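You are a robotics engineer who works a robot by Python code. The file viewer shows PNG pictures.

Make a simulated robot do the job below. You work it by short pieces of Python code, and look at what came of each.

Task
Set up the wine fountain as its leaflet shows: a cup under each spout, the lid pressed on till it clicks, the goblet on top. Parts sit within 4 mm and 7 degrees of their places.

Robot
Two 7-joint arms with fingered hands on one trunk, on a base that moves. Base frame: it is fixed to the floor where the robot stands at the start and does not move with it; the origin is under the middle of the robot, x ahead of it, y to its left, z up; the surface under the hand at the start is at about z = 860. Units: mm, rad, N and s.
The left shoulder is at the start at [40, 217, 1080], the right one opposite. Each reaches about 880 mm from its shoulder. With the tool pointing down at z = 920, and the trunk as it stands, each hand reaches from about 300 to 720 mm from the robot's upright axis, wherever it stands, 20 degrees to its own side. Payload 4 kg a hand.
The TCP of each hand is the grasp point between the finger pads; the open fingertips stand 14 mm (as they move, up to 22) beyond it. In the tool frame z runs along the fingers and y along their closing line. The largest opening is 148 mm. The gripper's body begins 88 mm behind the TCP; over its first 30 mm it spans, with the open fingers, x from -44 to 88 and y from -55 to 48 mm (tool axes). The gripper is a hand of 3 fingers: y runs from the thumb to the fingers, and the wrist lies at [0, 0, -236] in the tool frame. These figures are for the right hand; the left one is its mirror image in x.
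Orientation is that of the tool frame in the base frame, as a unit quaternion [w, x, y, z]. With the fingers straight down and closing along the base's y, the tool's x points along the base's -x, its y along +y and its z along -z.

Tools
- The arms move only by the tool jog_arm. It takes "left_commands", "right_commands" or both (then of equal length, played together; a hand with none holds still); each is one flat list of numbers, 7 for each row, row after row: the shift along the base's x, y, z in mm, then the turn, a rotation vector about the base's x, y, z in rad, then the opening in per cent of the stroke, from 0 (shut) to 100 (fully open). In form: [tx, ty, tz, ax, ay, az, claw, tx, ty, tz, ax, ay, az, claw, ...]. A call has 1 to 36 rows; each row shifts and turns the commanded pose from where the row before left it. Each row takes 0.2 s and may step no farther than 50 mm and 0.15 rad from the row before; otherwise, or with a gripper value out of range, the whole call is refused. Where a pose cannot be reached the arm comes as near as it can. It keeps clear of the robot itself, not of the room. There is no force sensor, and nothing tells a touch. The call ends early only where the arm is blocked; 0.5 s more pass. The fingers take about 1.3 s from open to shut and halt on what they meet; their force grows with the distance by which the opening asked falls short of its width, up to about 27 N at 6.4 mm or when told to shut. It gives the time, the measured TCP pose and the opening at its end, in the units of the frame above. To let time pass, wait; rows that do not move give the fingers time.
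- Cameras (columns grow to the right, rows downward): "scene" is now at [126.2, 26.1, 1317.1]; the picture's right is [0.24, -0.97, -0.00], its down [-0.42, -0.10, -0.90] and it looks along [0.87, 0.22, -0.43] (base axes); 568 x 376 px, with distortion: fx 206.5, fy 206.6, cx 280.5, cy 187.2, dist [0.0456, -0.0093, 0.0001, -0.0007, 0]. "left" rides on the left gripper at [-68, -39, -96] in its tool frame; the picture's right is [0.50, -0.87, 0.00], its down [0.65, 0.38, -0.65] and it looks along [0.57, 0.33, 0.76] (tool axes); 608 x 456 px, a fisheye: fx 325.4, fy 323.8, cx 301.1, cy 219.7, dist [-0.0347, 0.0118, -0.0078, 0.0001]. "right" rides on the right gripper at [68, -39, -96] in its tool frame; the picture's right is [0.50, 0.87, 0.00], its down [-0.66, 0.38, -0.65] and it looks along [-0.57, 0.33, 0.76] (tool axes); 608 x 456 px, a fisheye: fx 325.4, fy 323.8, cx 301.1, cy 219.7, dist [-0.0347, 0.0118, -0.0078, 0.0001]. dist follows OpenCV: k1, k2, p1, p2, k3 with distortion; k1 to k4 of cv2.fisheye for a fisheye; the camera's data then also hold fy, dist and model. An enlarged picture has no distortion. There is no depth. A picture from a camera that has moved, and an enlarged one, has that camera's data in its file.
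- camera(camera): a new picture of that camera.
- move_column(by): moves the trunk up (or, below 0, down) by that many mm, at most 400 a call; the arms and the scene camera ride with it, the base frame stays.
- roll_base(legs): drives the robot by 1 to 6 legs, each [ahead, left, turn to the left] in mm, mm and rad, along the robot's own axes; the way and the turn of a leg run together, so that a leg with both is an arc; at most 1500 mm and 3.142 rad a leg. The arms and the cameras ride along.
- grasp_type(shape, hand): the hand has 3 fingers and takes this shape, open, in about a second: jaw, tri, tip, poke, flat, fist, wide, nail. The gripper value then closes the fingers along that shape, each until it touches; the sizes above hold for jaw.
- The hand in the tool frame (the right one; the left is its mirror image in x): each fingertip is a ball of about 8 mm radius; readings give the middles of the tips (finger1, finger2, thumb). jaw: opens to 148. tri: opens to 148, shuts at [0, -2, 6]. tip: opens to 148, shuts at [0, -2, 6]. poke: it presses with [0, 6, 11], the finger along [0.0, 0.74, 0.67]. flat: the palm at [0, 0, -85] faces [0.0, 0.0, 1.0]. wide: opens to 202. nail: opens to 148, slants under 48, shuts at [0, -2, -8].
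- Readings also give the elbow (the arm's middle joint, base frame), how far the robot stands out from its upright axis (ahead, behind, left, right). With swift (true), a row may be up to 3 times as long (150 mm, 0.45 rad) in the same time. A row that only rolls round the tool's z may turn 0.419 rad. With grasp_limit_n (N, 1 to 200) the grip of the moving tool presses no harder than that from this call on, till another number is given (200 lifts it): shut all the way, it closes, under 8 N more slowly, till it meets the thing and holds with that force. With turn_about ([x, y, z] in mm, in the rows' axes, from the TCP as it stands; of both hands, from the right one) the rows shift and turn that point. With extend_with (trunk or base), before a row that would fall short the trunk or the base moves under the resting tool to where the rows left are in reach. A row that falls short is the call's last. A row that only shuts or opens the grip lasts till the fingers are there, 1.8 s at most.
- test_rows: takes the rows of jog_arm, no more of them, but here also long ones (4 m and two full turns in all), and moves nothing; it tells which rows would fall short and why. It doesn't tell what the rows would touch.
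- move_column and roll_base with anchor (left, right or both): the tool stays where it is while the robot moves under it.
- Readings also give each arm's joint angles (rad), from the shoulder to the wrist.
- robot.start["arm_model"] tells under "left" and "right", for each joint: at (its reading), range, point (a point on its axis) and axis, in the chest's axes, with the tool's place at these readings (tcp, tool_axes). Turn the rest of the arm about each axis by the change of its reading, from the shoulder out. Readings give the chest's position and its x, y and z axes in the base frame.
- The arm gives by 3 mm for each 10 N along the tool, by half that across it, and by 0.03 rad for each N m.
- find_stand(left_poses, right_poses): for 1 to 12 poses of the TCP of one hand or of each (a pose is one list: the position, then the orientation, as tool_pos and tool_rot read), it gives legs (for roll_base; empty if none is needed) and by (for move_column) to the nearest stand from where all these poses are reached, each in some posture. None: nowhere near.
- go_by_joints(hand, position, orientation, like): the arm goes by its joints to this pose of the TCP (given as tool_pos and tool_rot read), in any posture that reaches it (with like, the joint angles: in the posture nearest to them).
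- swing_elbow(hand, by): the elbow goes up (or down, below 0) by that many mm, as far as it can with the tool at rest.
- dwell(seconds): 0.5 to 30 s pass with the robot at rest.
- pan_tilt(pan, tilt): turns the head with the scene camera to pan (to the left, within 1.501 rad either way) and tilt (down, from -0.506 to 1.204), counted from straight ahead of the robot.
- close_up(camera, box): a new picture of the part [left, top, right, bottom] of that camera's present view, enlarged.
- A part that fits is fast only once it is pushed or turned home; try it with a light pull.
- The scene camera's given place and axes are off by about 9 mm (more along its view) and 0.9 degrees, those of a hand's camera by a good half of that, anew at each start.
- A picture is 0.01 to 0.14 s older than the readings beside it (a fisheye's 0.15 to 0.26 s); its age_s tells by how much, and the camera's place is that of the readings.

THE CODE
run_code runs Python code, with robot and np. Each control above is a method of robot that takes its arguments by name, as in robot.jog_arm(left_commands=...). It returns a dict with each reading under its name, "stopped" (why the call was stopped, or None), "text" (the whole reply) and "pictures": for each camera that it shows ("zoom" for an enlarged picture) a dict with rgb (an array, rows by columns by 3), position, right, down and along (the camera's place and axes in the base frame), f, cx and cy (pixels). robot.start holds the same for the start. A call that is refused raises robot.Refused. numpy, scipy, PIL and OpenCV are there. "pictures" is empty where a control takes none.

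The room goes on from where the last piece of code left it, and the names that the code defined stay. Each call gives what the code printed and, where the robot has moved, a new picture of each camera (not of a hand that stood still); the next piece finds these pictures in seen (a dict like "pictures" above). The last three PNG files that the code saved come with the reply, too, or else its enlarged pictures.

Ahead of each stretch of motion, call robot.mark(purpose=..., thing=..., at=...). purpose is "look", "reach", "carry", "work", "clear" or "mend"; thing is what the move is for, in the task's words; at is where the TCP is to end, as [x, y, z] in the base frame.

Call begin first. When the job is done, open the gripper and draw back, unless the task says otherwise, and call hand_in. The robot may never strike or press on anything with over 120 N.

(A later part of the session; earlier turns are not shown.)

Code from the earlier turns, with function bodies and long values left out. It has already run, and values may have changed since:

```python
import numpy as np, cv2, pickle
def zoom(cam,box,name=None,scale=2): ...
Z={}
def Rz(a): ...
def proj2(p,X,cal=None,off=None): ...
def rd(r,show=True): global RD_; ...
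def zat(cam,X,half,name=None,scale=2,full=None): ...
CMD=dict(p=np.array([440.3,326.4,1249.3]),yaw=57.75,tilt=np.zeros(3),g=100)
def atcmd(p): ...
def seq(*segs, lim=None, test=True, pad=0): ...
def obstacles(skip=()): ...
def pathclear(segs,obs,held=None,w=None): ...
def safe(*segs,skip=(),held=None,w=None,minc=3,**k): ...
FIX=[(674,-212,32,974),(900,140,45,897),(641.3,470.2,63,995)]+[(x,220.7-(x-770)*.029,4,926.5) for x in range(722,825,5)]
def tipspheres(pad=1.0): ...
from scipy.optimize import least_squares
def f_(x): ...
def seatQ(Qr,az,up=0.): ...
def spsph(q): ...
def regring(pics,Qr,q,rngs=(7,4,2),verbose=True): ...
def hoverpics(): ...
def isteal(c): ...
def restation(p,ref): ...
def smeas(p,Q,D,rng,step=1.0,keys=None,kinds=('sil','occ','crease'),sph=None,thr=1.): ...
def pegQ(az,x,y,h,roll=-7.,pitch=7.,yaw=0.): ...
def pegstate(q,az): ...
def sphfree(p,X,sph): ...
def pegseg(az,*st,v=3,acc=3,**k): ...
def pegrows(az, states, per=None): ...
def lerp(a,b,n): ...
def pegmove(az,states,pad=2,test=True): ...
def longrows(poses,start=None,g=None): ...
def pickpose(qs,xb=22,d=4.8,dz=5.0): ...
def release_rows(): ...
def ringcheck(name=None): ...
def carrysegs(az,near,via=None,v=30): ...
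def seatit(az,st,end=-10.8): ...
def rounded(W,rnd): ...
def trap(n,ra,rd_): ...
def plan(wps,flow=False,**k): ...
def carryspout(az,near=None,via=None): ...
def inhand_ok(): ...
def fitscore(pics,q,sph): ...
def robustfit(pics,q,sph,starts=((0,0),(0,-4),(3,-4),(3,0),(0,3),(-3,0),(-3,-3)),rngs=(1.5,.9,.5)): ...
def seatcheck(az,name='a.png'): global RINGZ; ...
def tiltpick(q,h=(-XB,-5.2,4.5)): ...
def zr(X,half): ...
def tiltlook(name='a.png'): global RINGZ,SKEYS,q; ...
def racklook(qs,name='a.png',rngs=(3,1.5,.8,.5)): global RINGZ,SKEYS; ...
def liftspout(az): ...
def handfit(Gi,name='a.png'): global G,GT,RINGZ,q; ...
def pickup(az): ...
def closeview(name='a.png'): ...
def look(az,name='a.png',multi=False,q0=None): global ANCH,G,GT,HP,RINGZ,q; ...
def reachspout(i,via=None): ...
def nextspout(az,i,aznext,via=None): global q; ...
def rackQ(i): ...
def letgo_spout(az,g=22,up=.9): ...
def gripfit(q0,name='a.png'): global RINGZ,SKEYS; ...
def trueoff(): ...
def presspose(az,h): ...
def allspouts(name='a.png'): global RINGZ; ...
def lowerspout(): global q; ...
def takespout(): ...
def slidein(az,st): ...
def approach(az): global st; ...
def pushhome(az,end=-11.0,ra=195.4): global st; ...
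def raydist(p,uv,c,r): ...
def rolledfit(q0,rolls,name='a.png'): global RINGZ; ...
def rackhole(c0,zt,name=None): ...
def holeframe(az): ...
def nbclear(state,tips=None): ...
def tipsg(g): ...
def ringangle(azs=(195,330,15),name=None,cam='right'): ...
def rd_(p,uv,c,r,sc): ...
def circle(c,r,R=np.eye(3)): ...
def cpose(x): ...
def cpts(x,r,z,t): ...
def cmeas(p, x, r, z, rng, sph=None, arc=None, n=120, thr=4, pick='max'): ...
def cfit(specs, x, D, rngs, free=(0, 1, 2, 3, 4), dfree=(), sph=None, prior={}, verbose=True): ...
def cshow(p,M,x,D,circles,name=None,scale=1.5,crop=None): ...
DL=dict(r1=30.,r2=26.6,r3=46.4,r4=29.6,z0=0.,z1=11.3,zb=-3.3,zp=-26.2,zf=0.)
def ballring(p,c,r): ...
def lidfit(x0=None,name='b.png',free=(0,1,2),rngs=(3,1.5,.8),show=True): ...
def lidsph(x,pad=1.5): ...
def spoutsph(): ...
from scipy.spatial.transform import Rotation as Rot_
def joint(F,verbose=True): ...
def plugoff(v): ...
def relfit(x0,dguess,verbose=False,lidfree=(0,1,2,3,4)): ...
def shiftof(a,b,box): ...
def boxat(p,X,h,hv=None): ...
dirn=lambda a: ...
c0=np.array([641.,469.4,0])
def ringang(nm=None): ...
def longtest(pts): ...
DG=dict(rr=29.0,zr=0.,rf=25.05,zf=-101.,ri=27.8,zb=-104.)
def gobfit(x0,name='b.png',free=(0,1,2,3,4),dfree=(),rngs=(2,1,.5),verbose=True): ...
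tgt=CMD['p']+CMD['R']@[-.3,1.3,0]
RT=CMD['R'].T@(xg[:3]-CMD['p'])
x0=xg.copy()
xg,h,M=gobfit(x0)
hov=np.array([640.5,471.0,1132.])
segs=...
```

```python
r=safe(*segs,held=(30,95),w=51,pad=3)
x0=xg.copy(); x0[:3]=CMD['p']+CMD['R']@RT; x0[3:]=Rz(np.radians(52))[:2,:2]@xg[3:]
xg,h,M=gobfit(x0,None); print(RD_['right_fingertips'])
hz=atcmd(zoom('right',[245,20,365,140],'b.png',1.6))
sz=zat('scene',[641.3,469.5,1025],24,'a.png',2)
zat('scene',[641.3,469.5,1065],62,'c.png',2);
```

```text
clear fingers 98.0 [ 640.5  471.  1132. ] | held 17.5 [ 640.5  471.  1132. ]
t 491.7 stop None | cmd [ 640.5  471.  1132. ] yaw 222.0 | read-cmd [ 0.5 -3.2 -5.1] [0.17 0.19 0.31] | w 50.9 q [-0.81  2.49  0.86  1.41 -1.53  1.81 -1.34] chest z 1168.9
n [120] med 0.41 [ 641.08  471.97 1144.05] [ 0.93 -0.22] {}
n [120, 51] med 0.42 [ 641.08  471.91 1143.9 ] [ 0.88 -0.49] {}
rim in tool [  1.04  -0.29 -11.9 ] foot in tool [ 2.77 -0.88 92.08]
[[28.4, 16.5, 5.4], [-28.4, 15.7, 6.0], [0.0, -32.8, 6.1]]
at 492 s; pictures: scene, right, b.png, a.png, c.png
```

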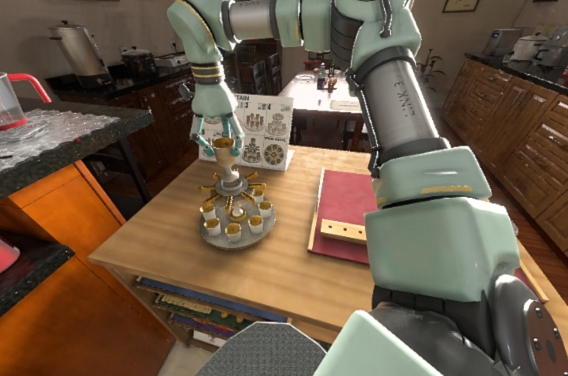

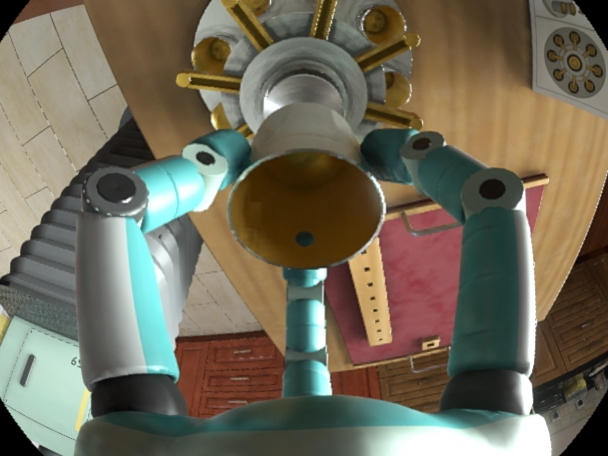

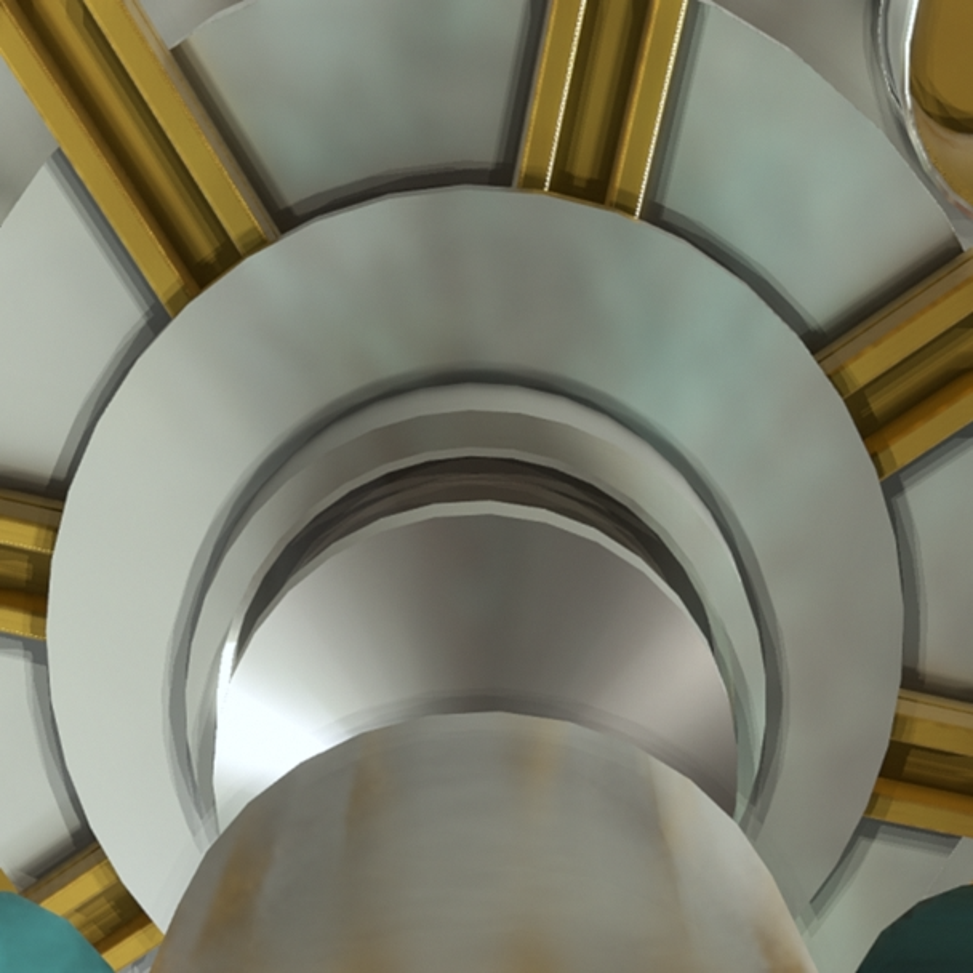

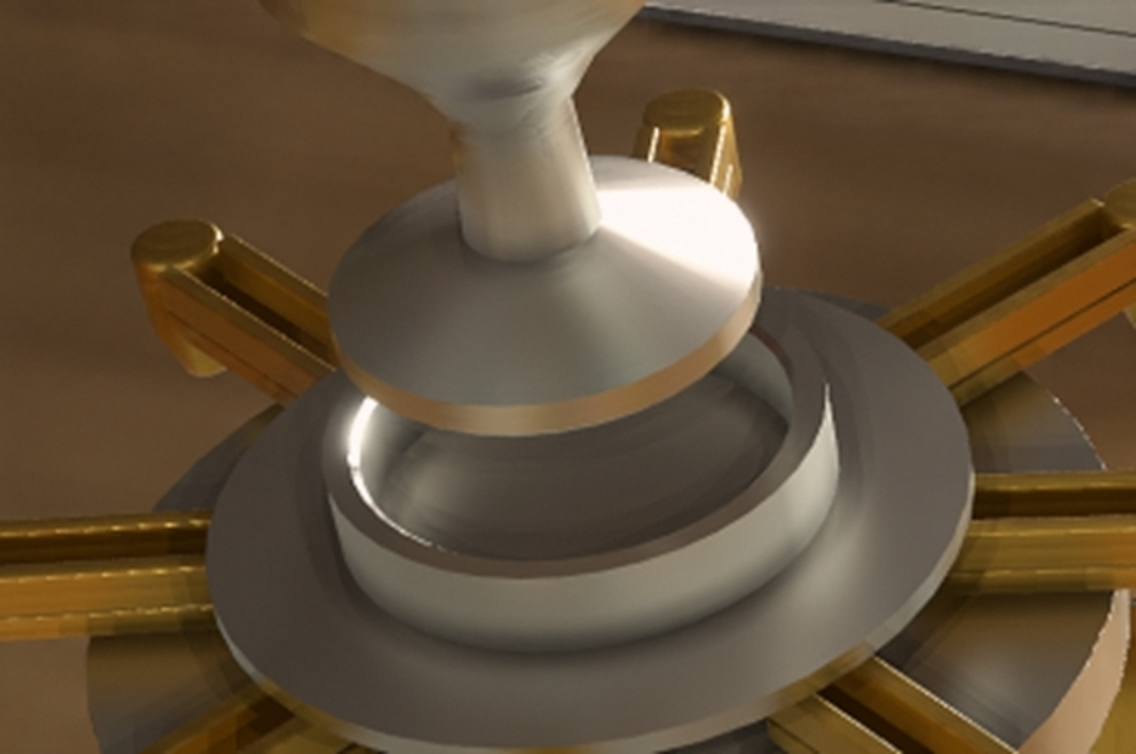

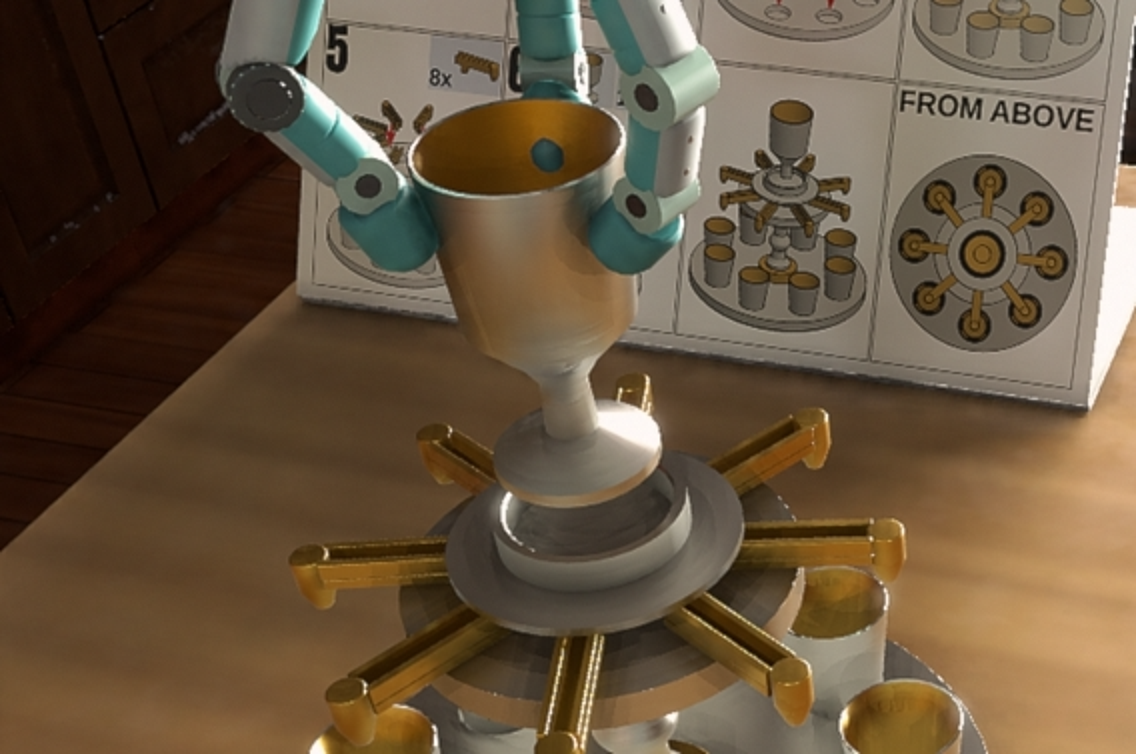

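```python
DF=dict(rf=25.,z0=0.,zt=4.,ri=27.8,rr=29.,zr=104.5)
def gobsph(x,foot=True):
    out=[]
    L=[(20,48,16,4),(21,56,16,5),(22,66,16,5),(23,80,16,5),(24,95,16,5),(12,40,10,6),(0.1,30,1,10),(0.1,20,1,10),(0.1,14,1,11)]
    if foot: L+=[(22,2,30,3.5),(17,4,20,5),(10,6,10,7)]
    for r_,z_,n_,s_ in L: out+=[np.r_[c,s_+1] for c in cpts(x,r_,z_,np.linspace(0,2*np.pi,n_,endpoint=False))]
    return np.array(out)
LIDS=np.r_[641.3,469.4,1006.7,0,0]
def footrel(d,tilt,lh0,verbose=False,dfree=(),rg=(2,1,.5)):
    # d: guess of foot bottom - flange top centre; lh0: guess of the lid in the hand camera's frame
    s=zat('scene',[641.3,469.5,1012+d[2]/3],24); h=atcmd(zoom('right',[245,25,365,145])); hr=atcmd(zoom('right',[215,120,395,290]))
    fs=np.r_[LIDS[:3]+d,tilt]
    ls,Mls=cfit([(s,'r3','z0',(0,100)),(s,'r1','z1',(0,110))],LIDS,DL,(1.5,.7),free=(0,1,2),sph=gobsph(fs),prior={2:(LIDS[2],.2)},verbose=verbose)
    fs[:3]=ls[:3]+d; occ=np.array([np.r_[c,11] for c in cpts(fs,.1,np.array(0.),np.zeros(1))+np.array([[0,0,z] for z in (14,20,26,32)])])
    sp_s=[(s,'rf','zt',(0,150))]+([(s,'rf','z0',(0,75))] if d[2]>11.5 else [])
    if d[2]<11.5: sp_s=[(s,'rf','zt',(80,150))]
    fs,Mfs=cfit(sp_s,fs,DF,rg,free=(0,1,2),dfree=dfree,sph=occ,prior={2:(fs[2],1.)},verbose=verbose)
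    fh=np.r_[lh0+fs[:3]-ls[:3],tilt]
    lh,Mlh=cfit([(h,'r3','z0',(0,110))],np.r_[lh0,0,0],DL,(3,1.2,.5),free=(0,1,2),sph=gobsph(fh),prior={2:(lh0[2],2.)},verbose=verbose)
    lh,Mlh=cfit([(h,'r3','z0',(0,110)),(h,'r1','z1',(0,95))],lh,DL,(.6,.4),free=(0,1,2),sph=gobsph(fh),prior={2:(lh0[2],2.)},verbose=verbose)
    fh=np.r_[lh[:3]+fs[:3]-ls[:3],tilt]
    fh,Mfh=cfit([(h,'rf','zt',(30,90))],fh,DF,(1.5,.8),free=(0,1),sph=gobsph(fh,False),verbose=verbose)
    fh,Mfh=cfit([(h,'rf','z0',(0,50)),(h,'rf','zt',(0,90))],fh,DF,(.55,.35),free=(0,1,2),sph=gobsph(fh,False),prior={2:(fh[2],1.)},verbose=verbose)
    def ress(M,x,D): return np.concatenate([((proj2(m['p'],cpts(x,D[m['rk']],D[m['zk']],m['t']))-m['uv'])*m['nn']).sum(1) for m in M])/.5
    def f(v):
        d=v[:3]; a=v[3:6]; b=v[6:9]; ht=v[9:11]; Rh=Rot_.from_rotvec(np.r_[ht,0]).as_matrix()
        r=np.r_[ress(Mfs,np.r_[a+d,tilt],DF),ress(Mls,np.r_[a,0,0],DL),ress(Mfh,np.r_[b+Rh@d,tilt+ht],DF),ress(Mlh,np.r_[b,ht],DL)]
        r=np.sign(r)*np.sqrt(2*np.log1p(r*r/2)); return np.r_[r,(a[2]-LIDS[2])/.5,ht/.004]
    r=least_squares(f,np.r_[fs[:3]-ls[:3],ls[:3],lh[:3],0,0],x_scale=[1]*9+[.02]*2); v=r.x
    a=cshow(s,Mfs+Mls,fs,DF,[('rf','z0'),('rf','zt')],'a.png',2); b=cshow(h,Mfh+Mlh,fh,DF,[('rf','z0'),('rf','zt')],'b.png',1.6)
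    print('scene',fs[:3]-ls[:3],'hand',fh[:3]-lh[:3],'JOINT',v[:3],'lid s',v[3:6],'lid h',v[6:9],'ht',np.degrees(v[9:]),'med %.2f'%(np.median(np.abs(r.fun))*.5),'foot in tool',CMD['R'].T@(v[6:9]+v[:3]-CMD['p']))
    return v
d0=np.array([1.2,1.2,28.]); 
v=footrel(d0,np.radians([.5,0.]),np.array([641.5,472.5,1011.]),True,('zt',),(3,1.5,.6))
sr=zat('scene',[641.3,469.5,1085],45); D2=dict(DF)
xs,M=cfit([(sr,'rf','zt',(0,140)),(sr,'rf','z0',(0,75)),(sr,'rr','zr',(0,60)),(sr,'ri','zr',(100,180))],np.r_[v[3:6]+v[:3],0.01,0],D2,(2,1,.6),free=(0,1,2,3,4),sph=tipspheres(2.),prior={2:(v[5]+v[2],.3)})
cshow(sr,M,xs,D2,[('rf','zt'),('rr','zr')],'c.png',2);
```

```text
n [66, 71] med 0.19 [ 641.22  469.49 1006.56] [0. 0.] {}
n [101, 51] med 0.26 [ 642.29  470.35 1034.82] [0.5 0. ] {'zt': np.float64(4.2)}
n [73] med 0.31 [ 641.8   471.08 1010.79] [0. 0.] {}
n [71, 57] med 0.23 [ 641.76  471.03 1010.85] [0. 0.] {}
n [41] med 0.49 [ 642.04  472.54 1039.11] [0.5 0. ] {}
n [33, 57] med 0.24 [ 641.94  472.44 1039.32] [0.5 0. ] {}
scene [ 1.06  0.87 28.26] hand [ 0.18  1.41 28.47] JOINT [ 0.66  0.83 28.5 ] lid s [ 641.22  469.39 1006.61] lid h [ 641.72  470.99 1011.16] ht [-1.07 -0.66] med 0.33 foot in tool [ 1.94  0.65 92.34]
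n [91, 50, 31, 45] med 0.26 [ 641.32  469.74 1035.53] [0.6  0.46] {}
at 492 s; pictures: a.png, b.png, c.png
```

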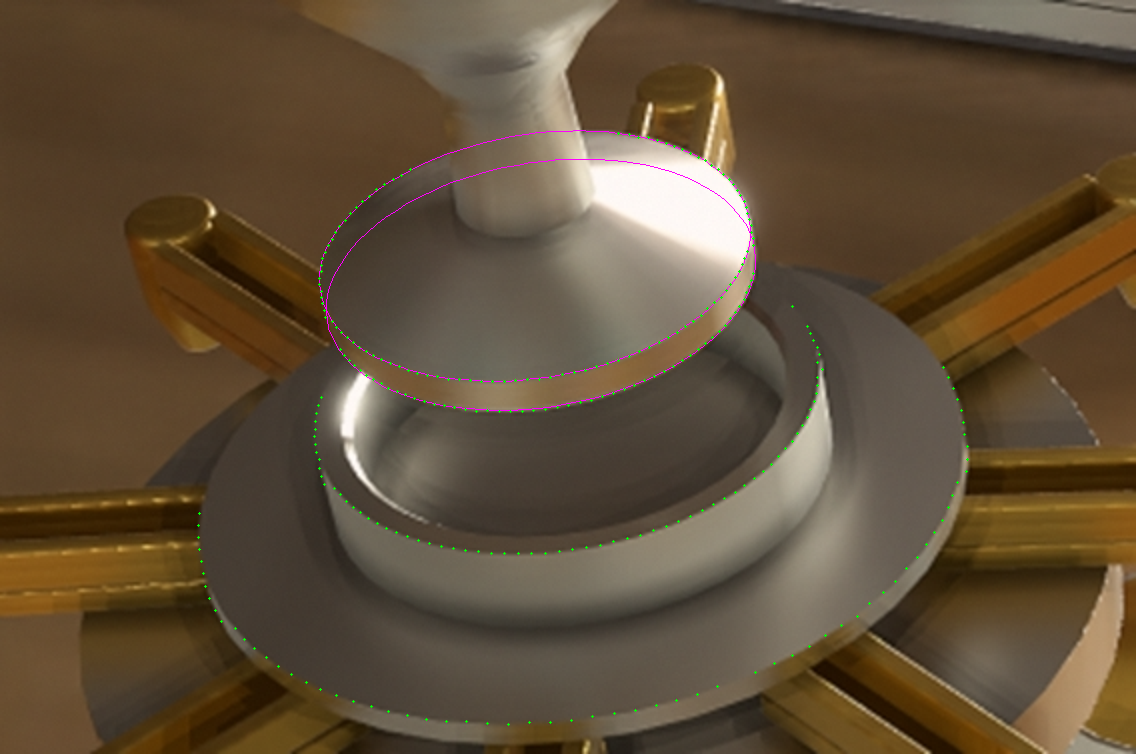

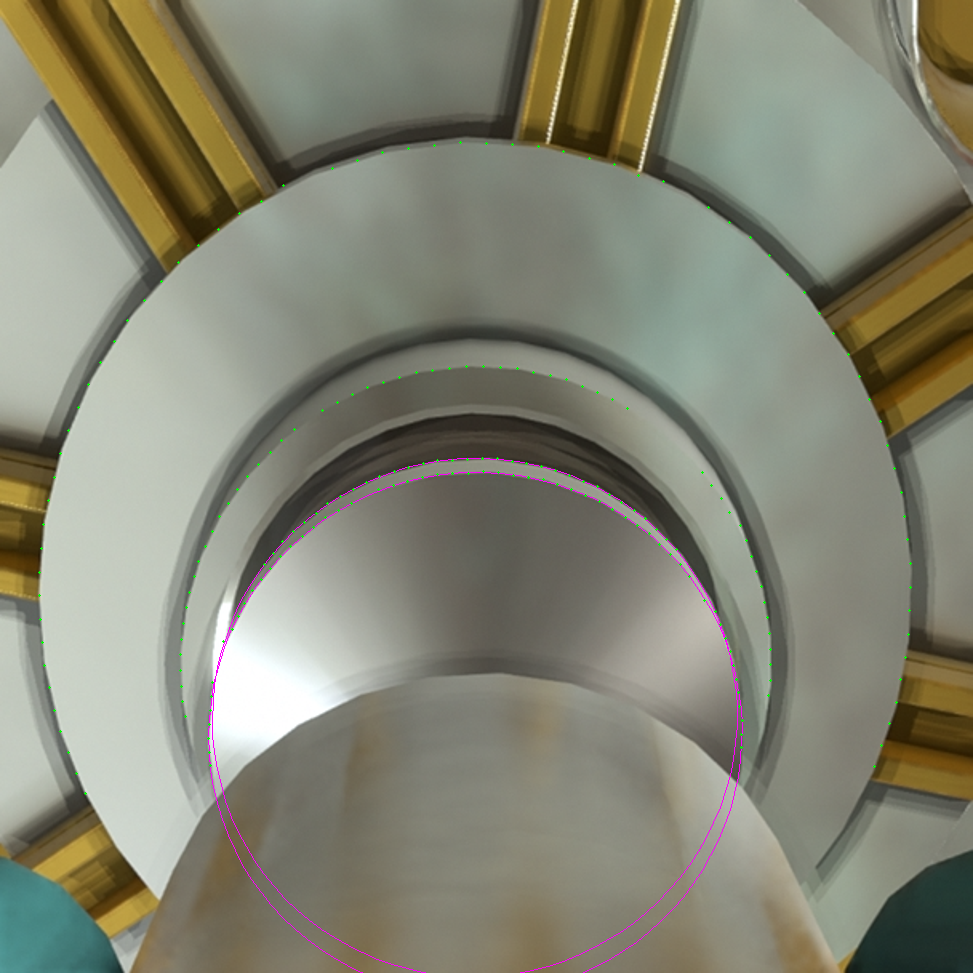

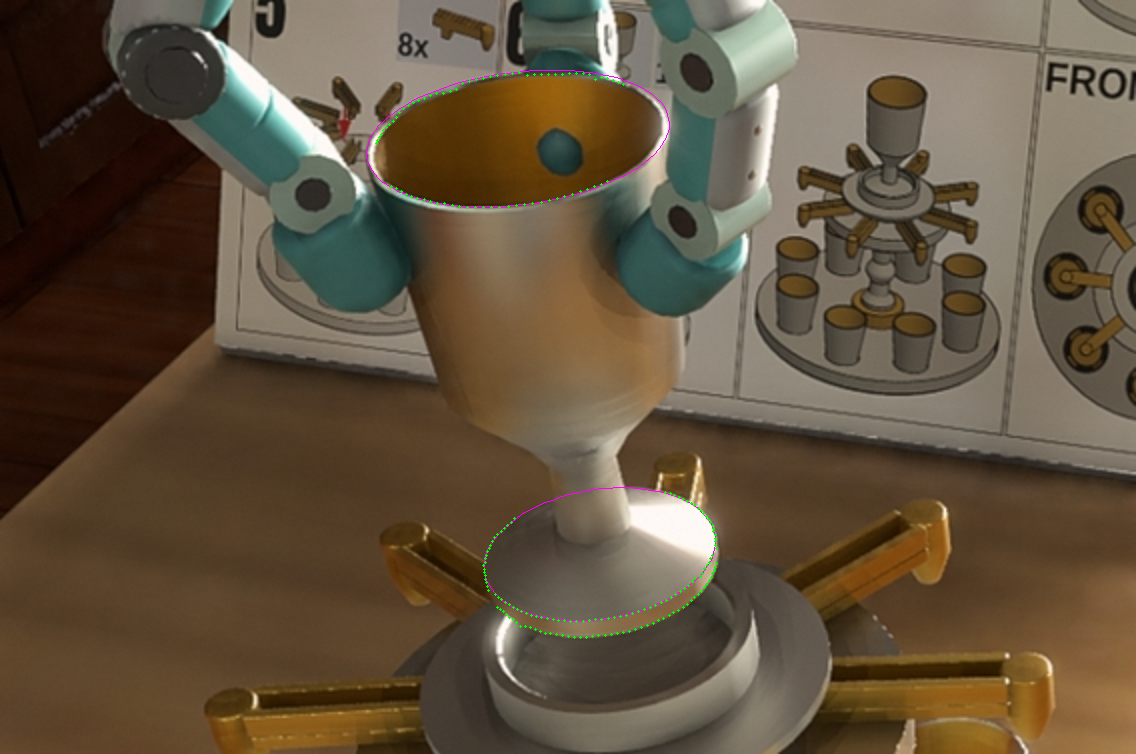

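```python
tgt=CMD['p']+[-.8,-.1,-14.3]
seq(([tgt],dict(tilt=np.array([-.45,-.2,0]),v=4.5)),pad=3)
v=footrel(np.array([0,0,14.2]),np.radians([.1,0.1]),v[6:9],False,(),(2,1.,.5))
```

```text
t 493.6 stop None | cmd [ 639.7  470.9 1117.7] yaw 222.0 | read-cmd [ 0.7 -1.6 -4.2] [0.09 0.18 0.2 ] | w 50.9 q [-0.82  2.49  0.86  1.44 -1.54  1.78 -1.31] chest z 1168.9
scene [-0.75 -0.77 14.67] hand [-0.67 -0.67 14.57] JOINT [-0.61 -0.68 14.55] lid s [ 641.1   469.35 1006.68] lid h [ 642.14  472.34 1010.57] ht [ 0.03 -0.22] med 0.22 foot in tool [ 2.12 -0.1  92.58]
at 494 s; pictures: scene, right, a.png, b.png
```

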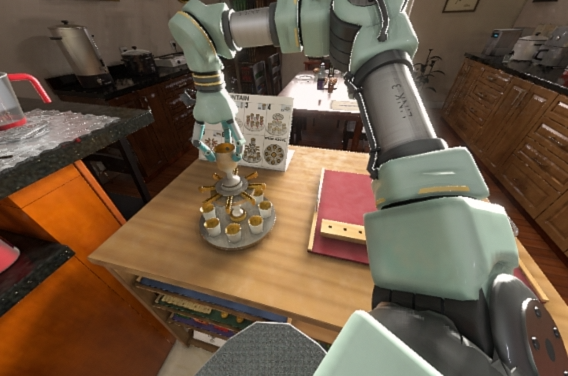

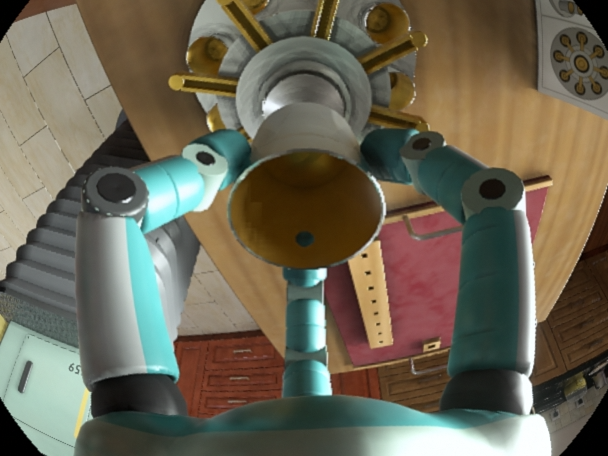

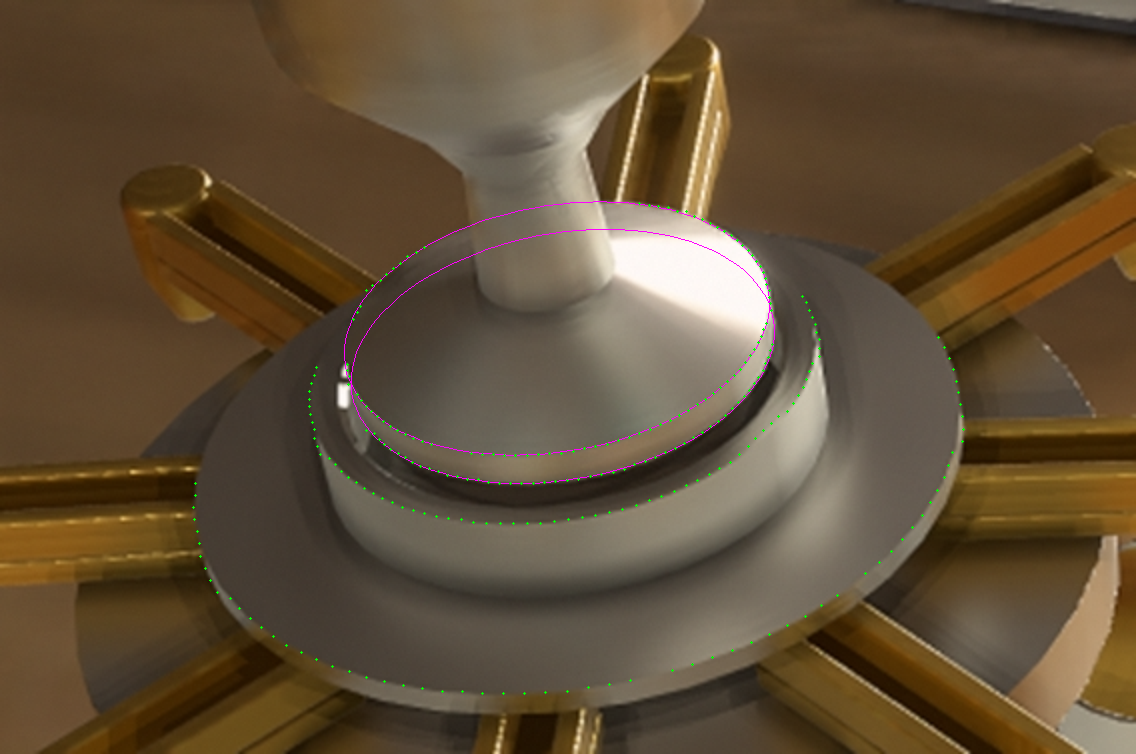

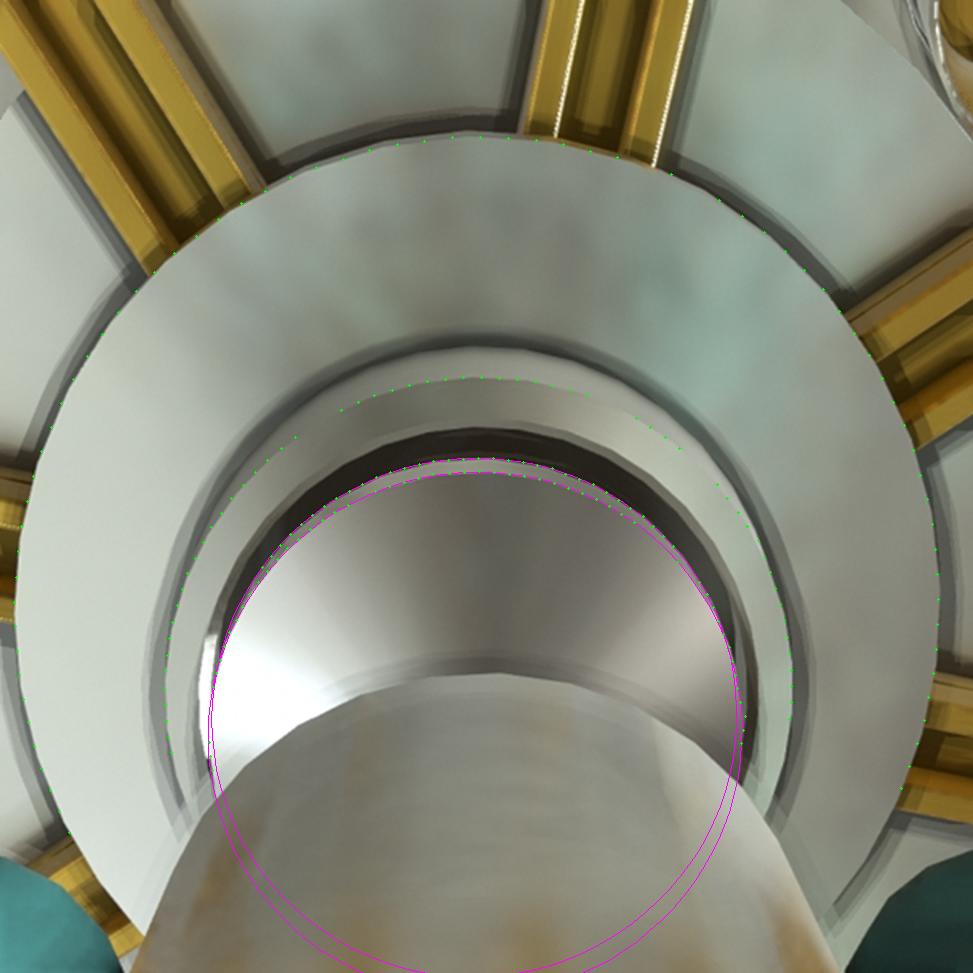

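```python
p0=CMD['p'].copy()
seq(([p0+[.55,.6,-1.4],p0+[.55,.6,-6.5]],dict(v=1.6,rnd=.5)),pad=3)
v=footrel(np.array([0,0,8.3]),np.radians([.1,0.1]),v[6:9],False,(),(2,1.,.5))
zat('scene',[641.3,469.5,1065],62,'c.png',2); print(RD_['right_fingertips'])
```

```text
t 495.3 stop None | cmd [ 640.25  471.5  1111.2 ] yaw 222.0 | read-cmd [ 0.05 -2.5  -4.1 ] [0.09 0.18 0.2 ] | w 50.9 q [-0.83  2.48  0.86  1.45 -1.54  1.77 -1.3 ] chest z 1168.9
scene [0.64 0.9  7.41] hand [-0.16  0.6   7.72] JOINT [-0.1   0.63  7.94] lid s [ 641.27  469.45 1006.53] lid h [ 642.16  471.67 1010.59] ht [ 0.07 -0.23] med 0.22 foot in tool [ 2.13 -0.14 92.67]
[[28.4, 16.5, 5.4], [-28.4, 15.7, 6.0], [0.0, -32.8, 6.1]]
at 495 s; pictures: scene, right, a.png, b.png, c.png
```

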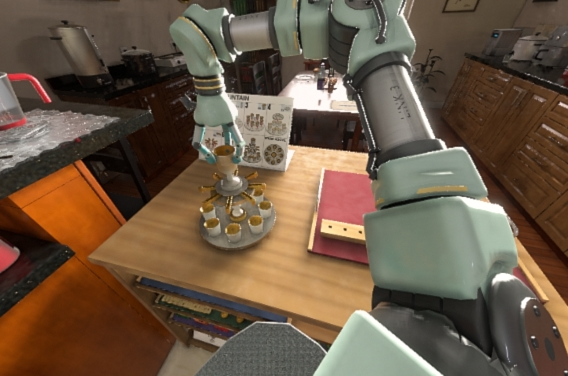

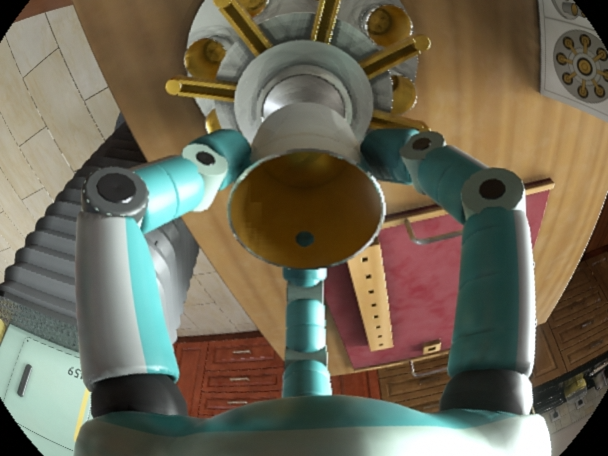

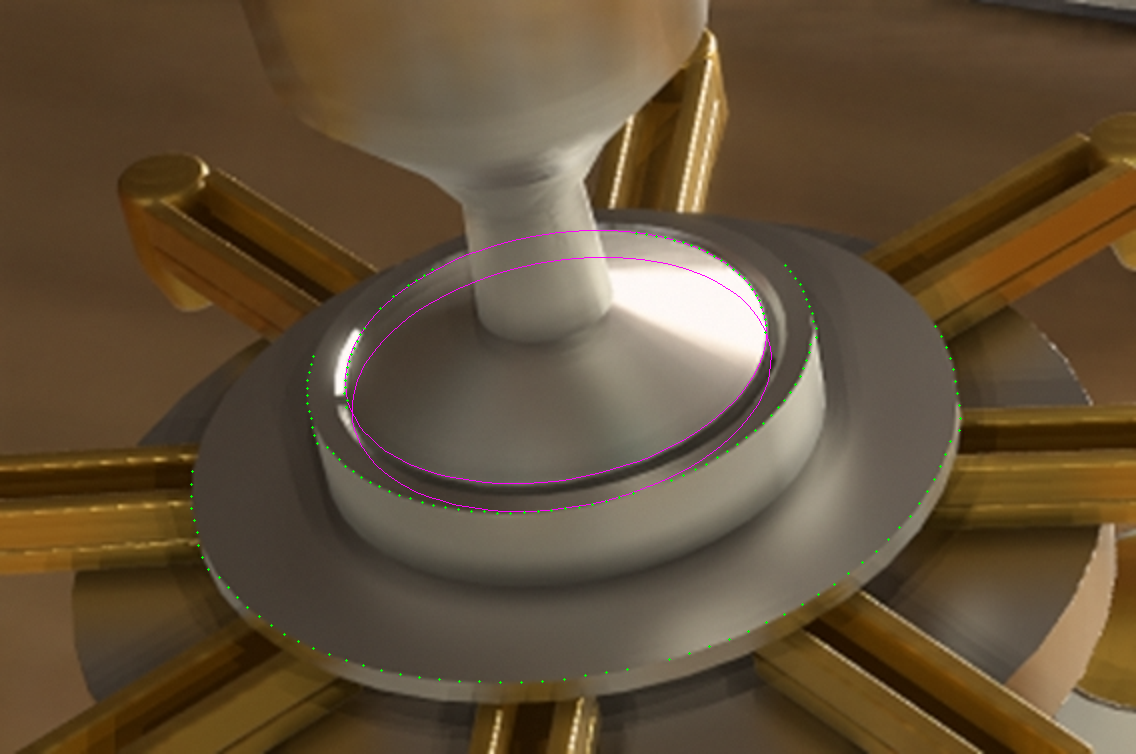

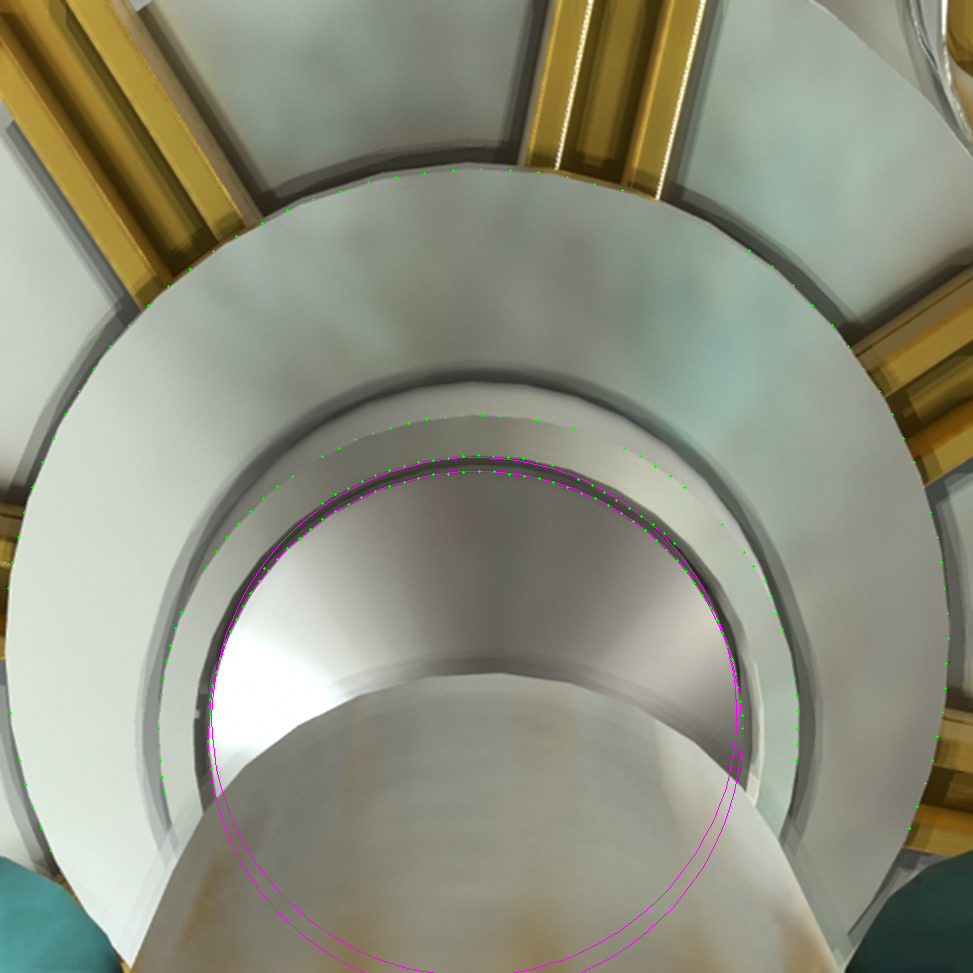

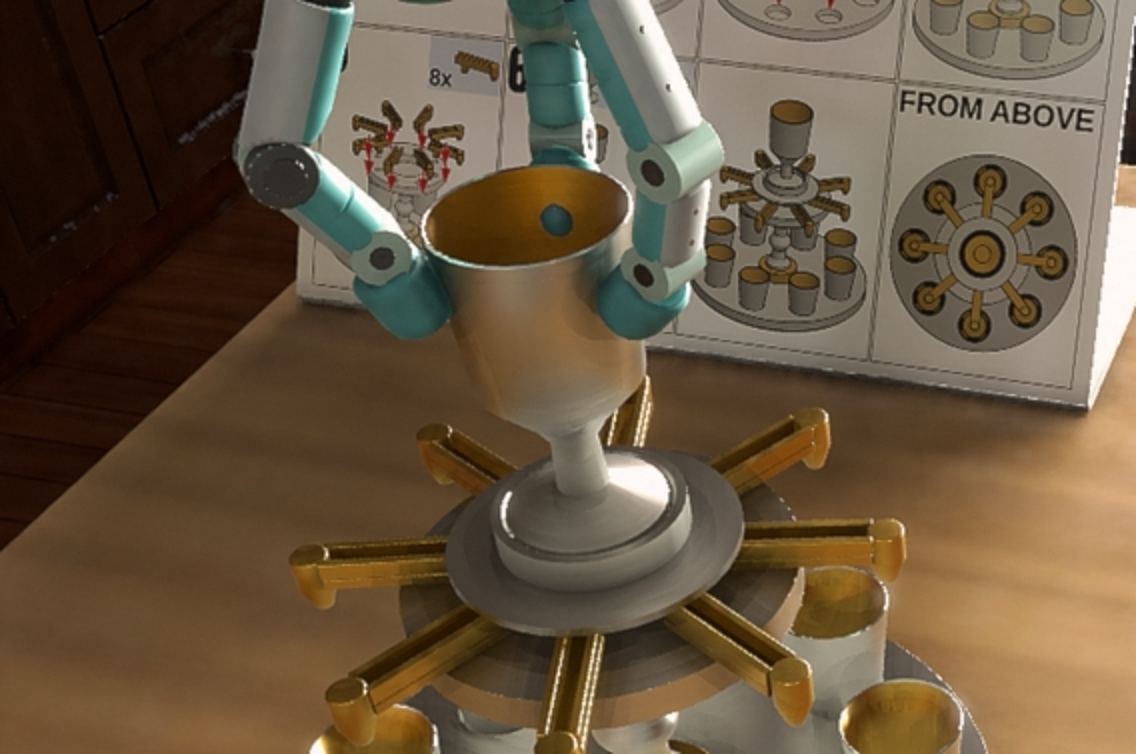

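```python
p0=CMD['p'].copy()
seq(([p0+[.05,-.4,-1.5],p0+[.05,-.45,-7.]],dict(v=1.8,rnd=.5)),pad=3)
def lidinhand(lh0):
    h=atcmd(zoom('right',[240,30,370,160])); fh=np.r_[lh0+[0,0,2],0,0]
    lh,M=cfit([(h,'r3','z0',(0,110))],np.r_[lh0,0,0],DL,(2,1.2,.5),free=(0,1,2),sph=gobsph(fh),prior={2:(lh0[2],2.)},verbose=False)
    lh,M=cfit([(h,'r3','z0',(0,110)),(h,'r1','z1',(0,95))],lh,DL,(.6,.4),free=(0,1,2),sph=gobsph(fh),prior={2:(lh0[2],2.)})
    cshow(h,M,lh,DL,[('r3','z0')],'b.png',1.6); return lh
lh=lidinhand(v[6:9])
def gobscene(z0,name='a.png'):
    sr=zat('scene',[641.3,469.5,1062],42); D2=dict(DF)
    ls,Ml=cfit([(sr,'r3','z0',(0,100)),(sr,'r1','z1',(0,110))],LIDS,DL,(1.5,.7),free=(0,1,2),prior={2:(LIDS[2],.2)})
    xs,M=cfit([(sr,'rr','zr',(0,60)),(sr,'ri','zr',(100,180))],np.r_[ls[:2],ls[2]+z0,0,0],D2,(2,1,.6),free=(0,1,2),prior={0:(ls[0],.5),1:(ls[1],.5)},sph=tipspheres(2.))
    cshow(sr,M+Ml,xs,D2,[('rf','zt'),('rr','zr')],name,2); print('goblet-lid',xs[:3]-ls[:3]); return xs,ls
gobscene(1.5)
zat('scene',[641.3,469.5,1015],18,'c.png',2); print(RD_['right_fingertips'])
x0=xg.copy(); x0[:3]=CMD['p']+CMD['R']@[1,-.3,-11.9]; hh=atcmd(zoom('right',[205,50,405,285])); x,M=cfit([(hh,'ri','zr',None)],x0,DG,(1.5,.7),free=(0,1,2),sph=tipspheres(2.)); print('rim in tool',CMD['R'].T@(x[:3]-CMD['p']))
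```

```text
t 496.8 stop None | cmd [ 640.3   471.05 1104.2 ] yaw 222.0 | read-cmd [-0.3  -1.25 -4.  ] [0.24 0.12 0.2 ] | w 51.0 q [-0.84  2.48  0.86  1.46 -1.54  1.75 -1.28] chest z 1169.0
n [69, 57] med 0.33 [ 642.74  471.59 1010.21] [0. 0.] {}
n [63, 69] med 0.16 [ 640.8   469.33 1006.67] [0. 0.] {}
n [32, 45] med 0.38 [ 641.82  469.58 1008.  ] [0. 0.] {}
goblet-lid [1.03 0.24 1.33]
[[28.4, 16.5, 5.4], [-28.4, 15.7, 6.0], [0.0, -32.8, 6.1]]
n [120] med 0.31 [ 641.02  472.22 1116.66] [ 0.88 -0.49] {}
rim in tool [  1.28  -0.29 -12.47]
at 497 s; pictures: scene, right, b.png, a.png, c.png
```

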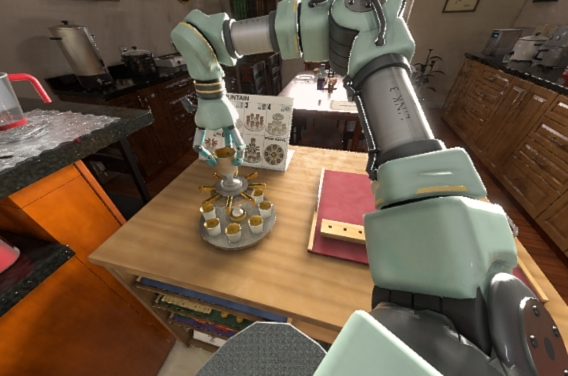

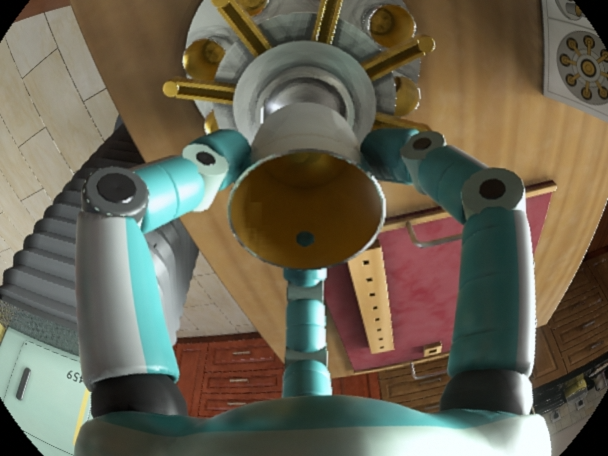

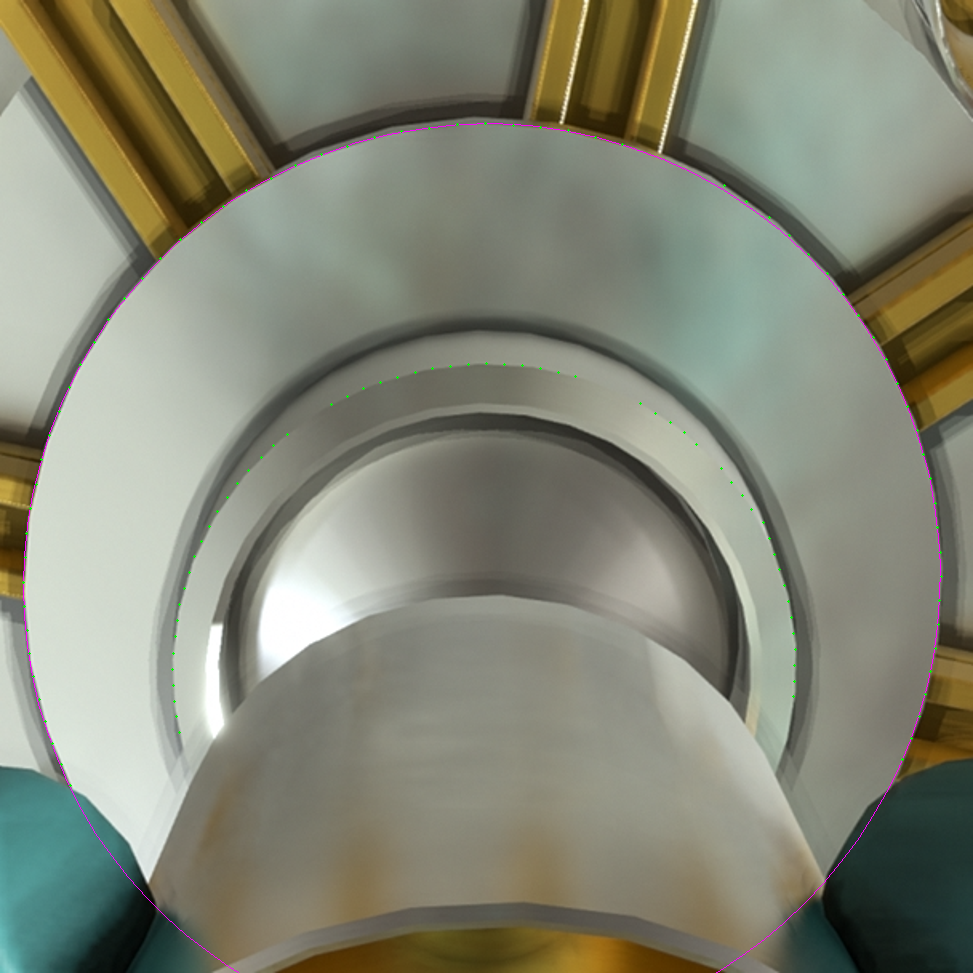

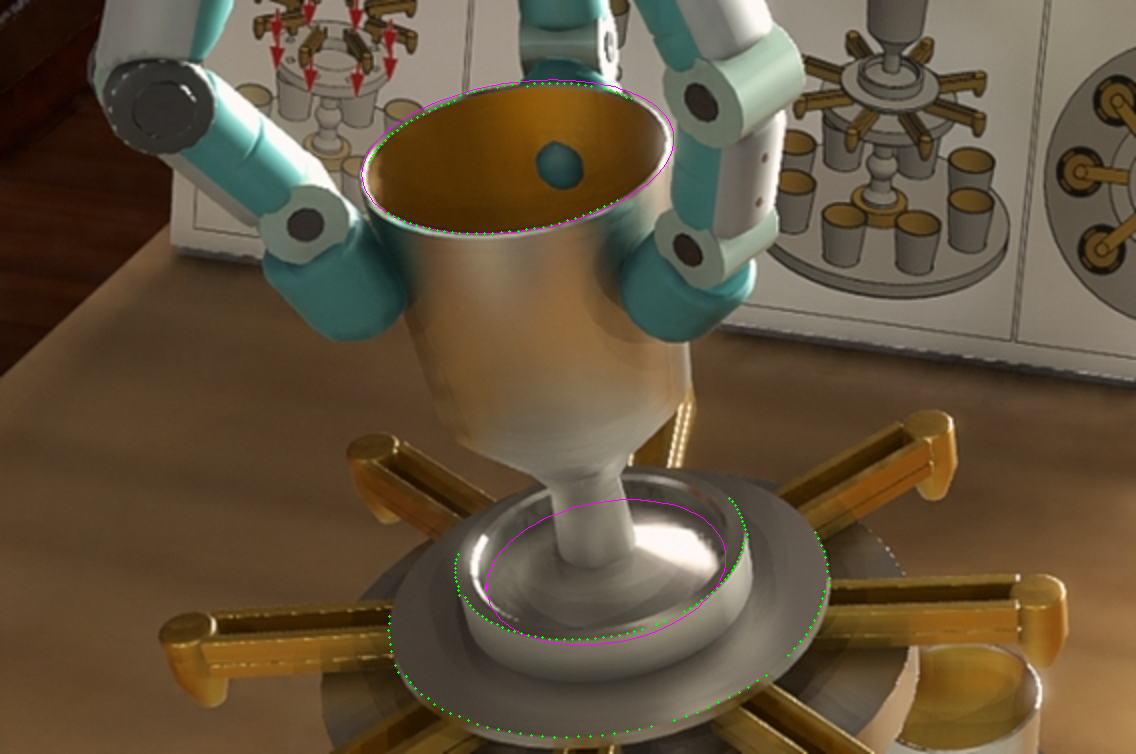

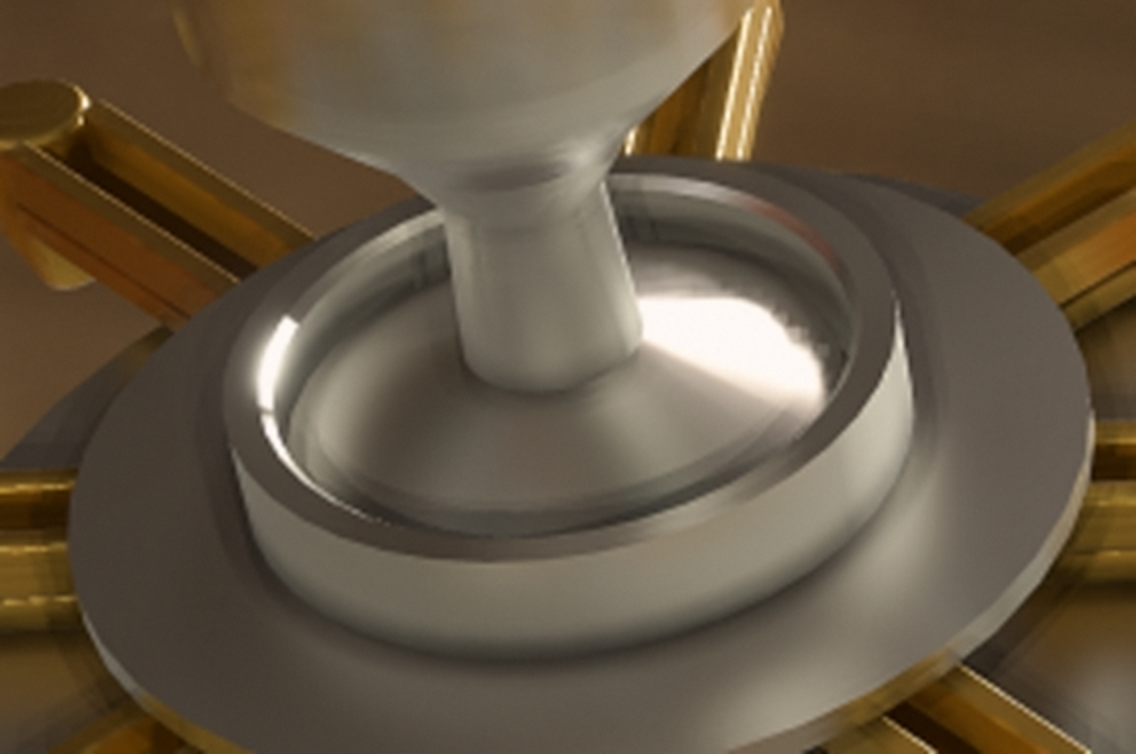

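```python
Z['g0']=zat('scene',[641.3,469.5,1062],42)
seq(([CMD['p']+[0,0,-1.3]],dict(v=1.3)),pad=3)
lh=lidinhand(lh[:3]); gobscene(1.3); Z['g1']=zat('scene',[641.3,469.5,1062],42)
p=Z['g0']; B2=dict(stem=boxat(p,[641.3,469.4,1026],22,16),rim=boxat(p,c0+29*dirn(210)+[0,0,1112],25,10),flange=boxat(p,c0+46*dirn(205)+[0,0,1006],40,12))
print({n:shiftof(p,Z['g1'],b) for n,b in B2.items()})
x0=xg.copy(); x0[:3]=CMD['p']+CMD['R']@[1,-.3,-12.4]; hh=atcmd(zoom('right',[205,50,405,285])); x,M=cfit([(hh,'ri','zr',None)],x0,DG,(1.5,.7),free=(0,1,2),sph=tipspheres(2.)); print('rim in tool',CMD['R'].T@(x[:3]-CMD['p']))
```

```text
t 497.7 stop None | cmd [ 640.3   471.05 1102.9 ] yaw 222.0 | read-cmd [-0.7  -1.05 -3.  ] [0.24 0.12 0.2 ] | w 51.0 q [-0.84  2.48  0.86  1.46 -1.54  1.75 -1.28] chest z 1169.0
n [71, 56] med 0.37 [ 643.09  471.57 1009.26] [0. 0.] {}
n [64, 71] med 0.17 [ 640.77  469.39 1006.66] [0. 0.] {}
n [33, 46] med 0.46 [ 641.76  469.78 1007.87] [0. 0.] {}
goblet-lid [0.99 0.39 1.21]
{'stem': array([-0.45,  0.18]), 'rim': array([-0.79,  0.51]), 'flange': array([-0.27, -0.01])}
n [120] med 0.33 [ 641.07  472.22 1115.77] [ 0.88 -0.49] {}
rim in tool [  1.32  -0.24 -12.87]
at 498 s; pictures: scene, b.png, a.png
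```

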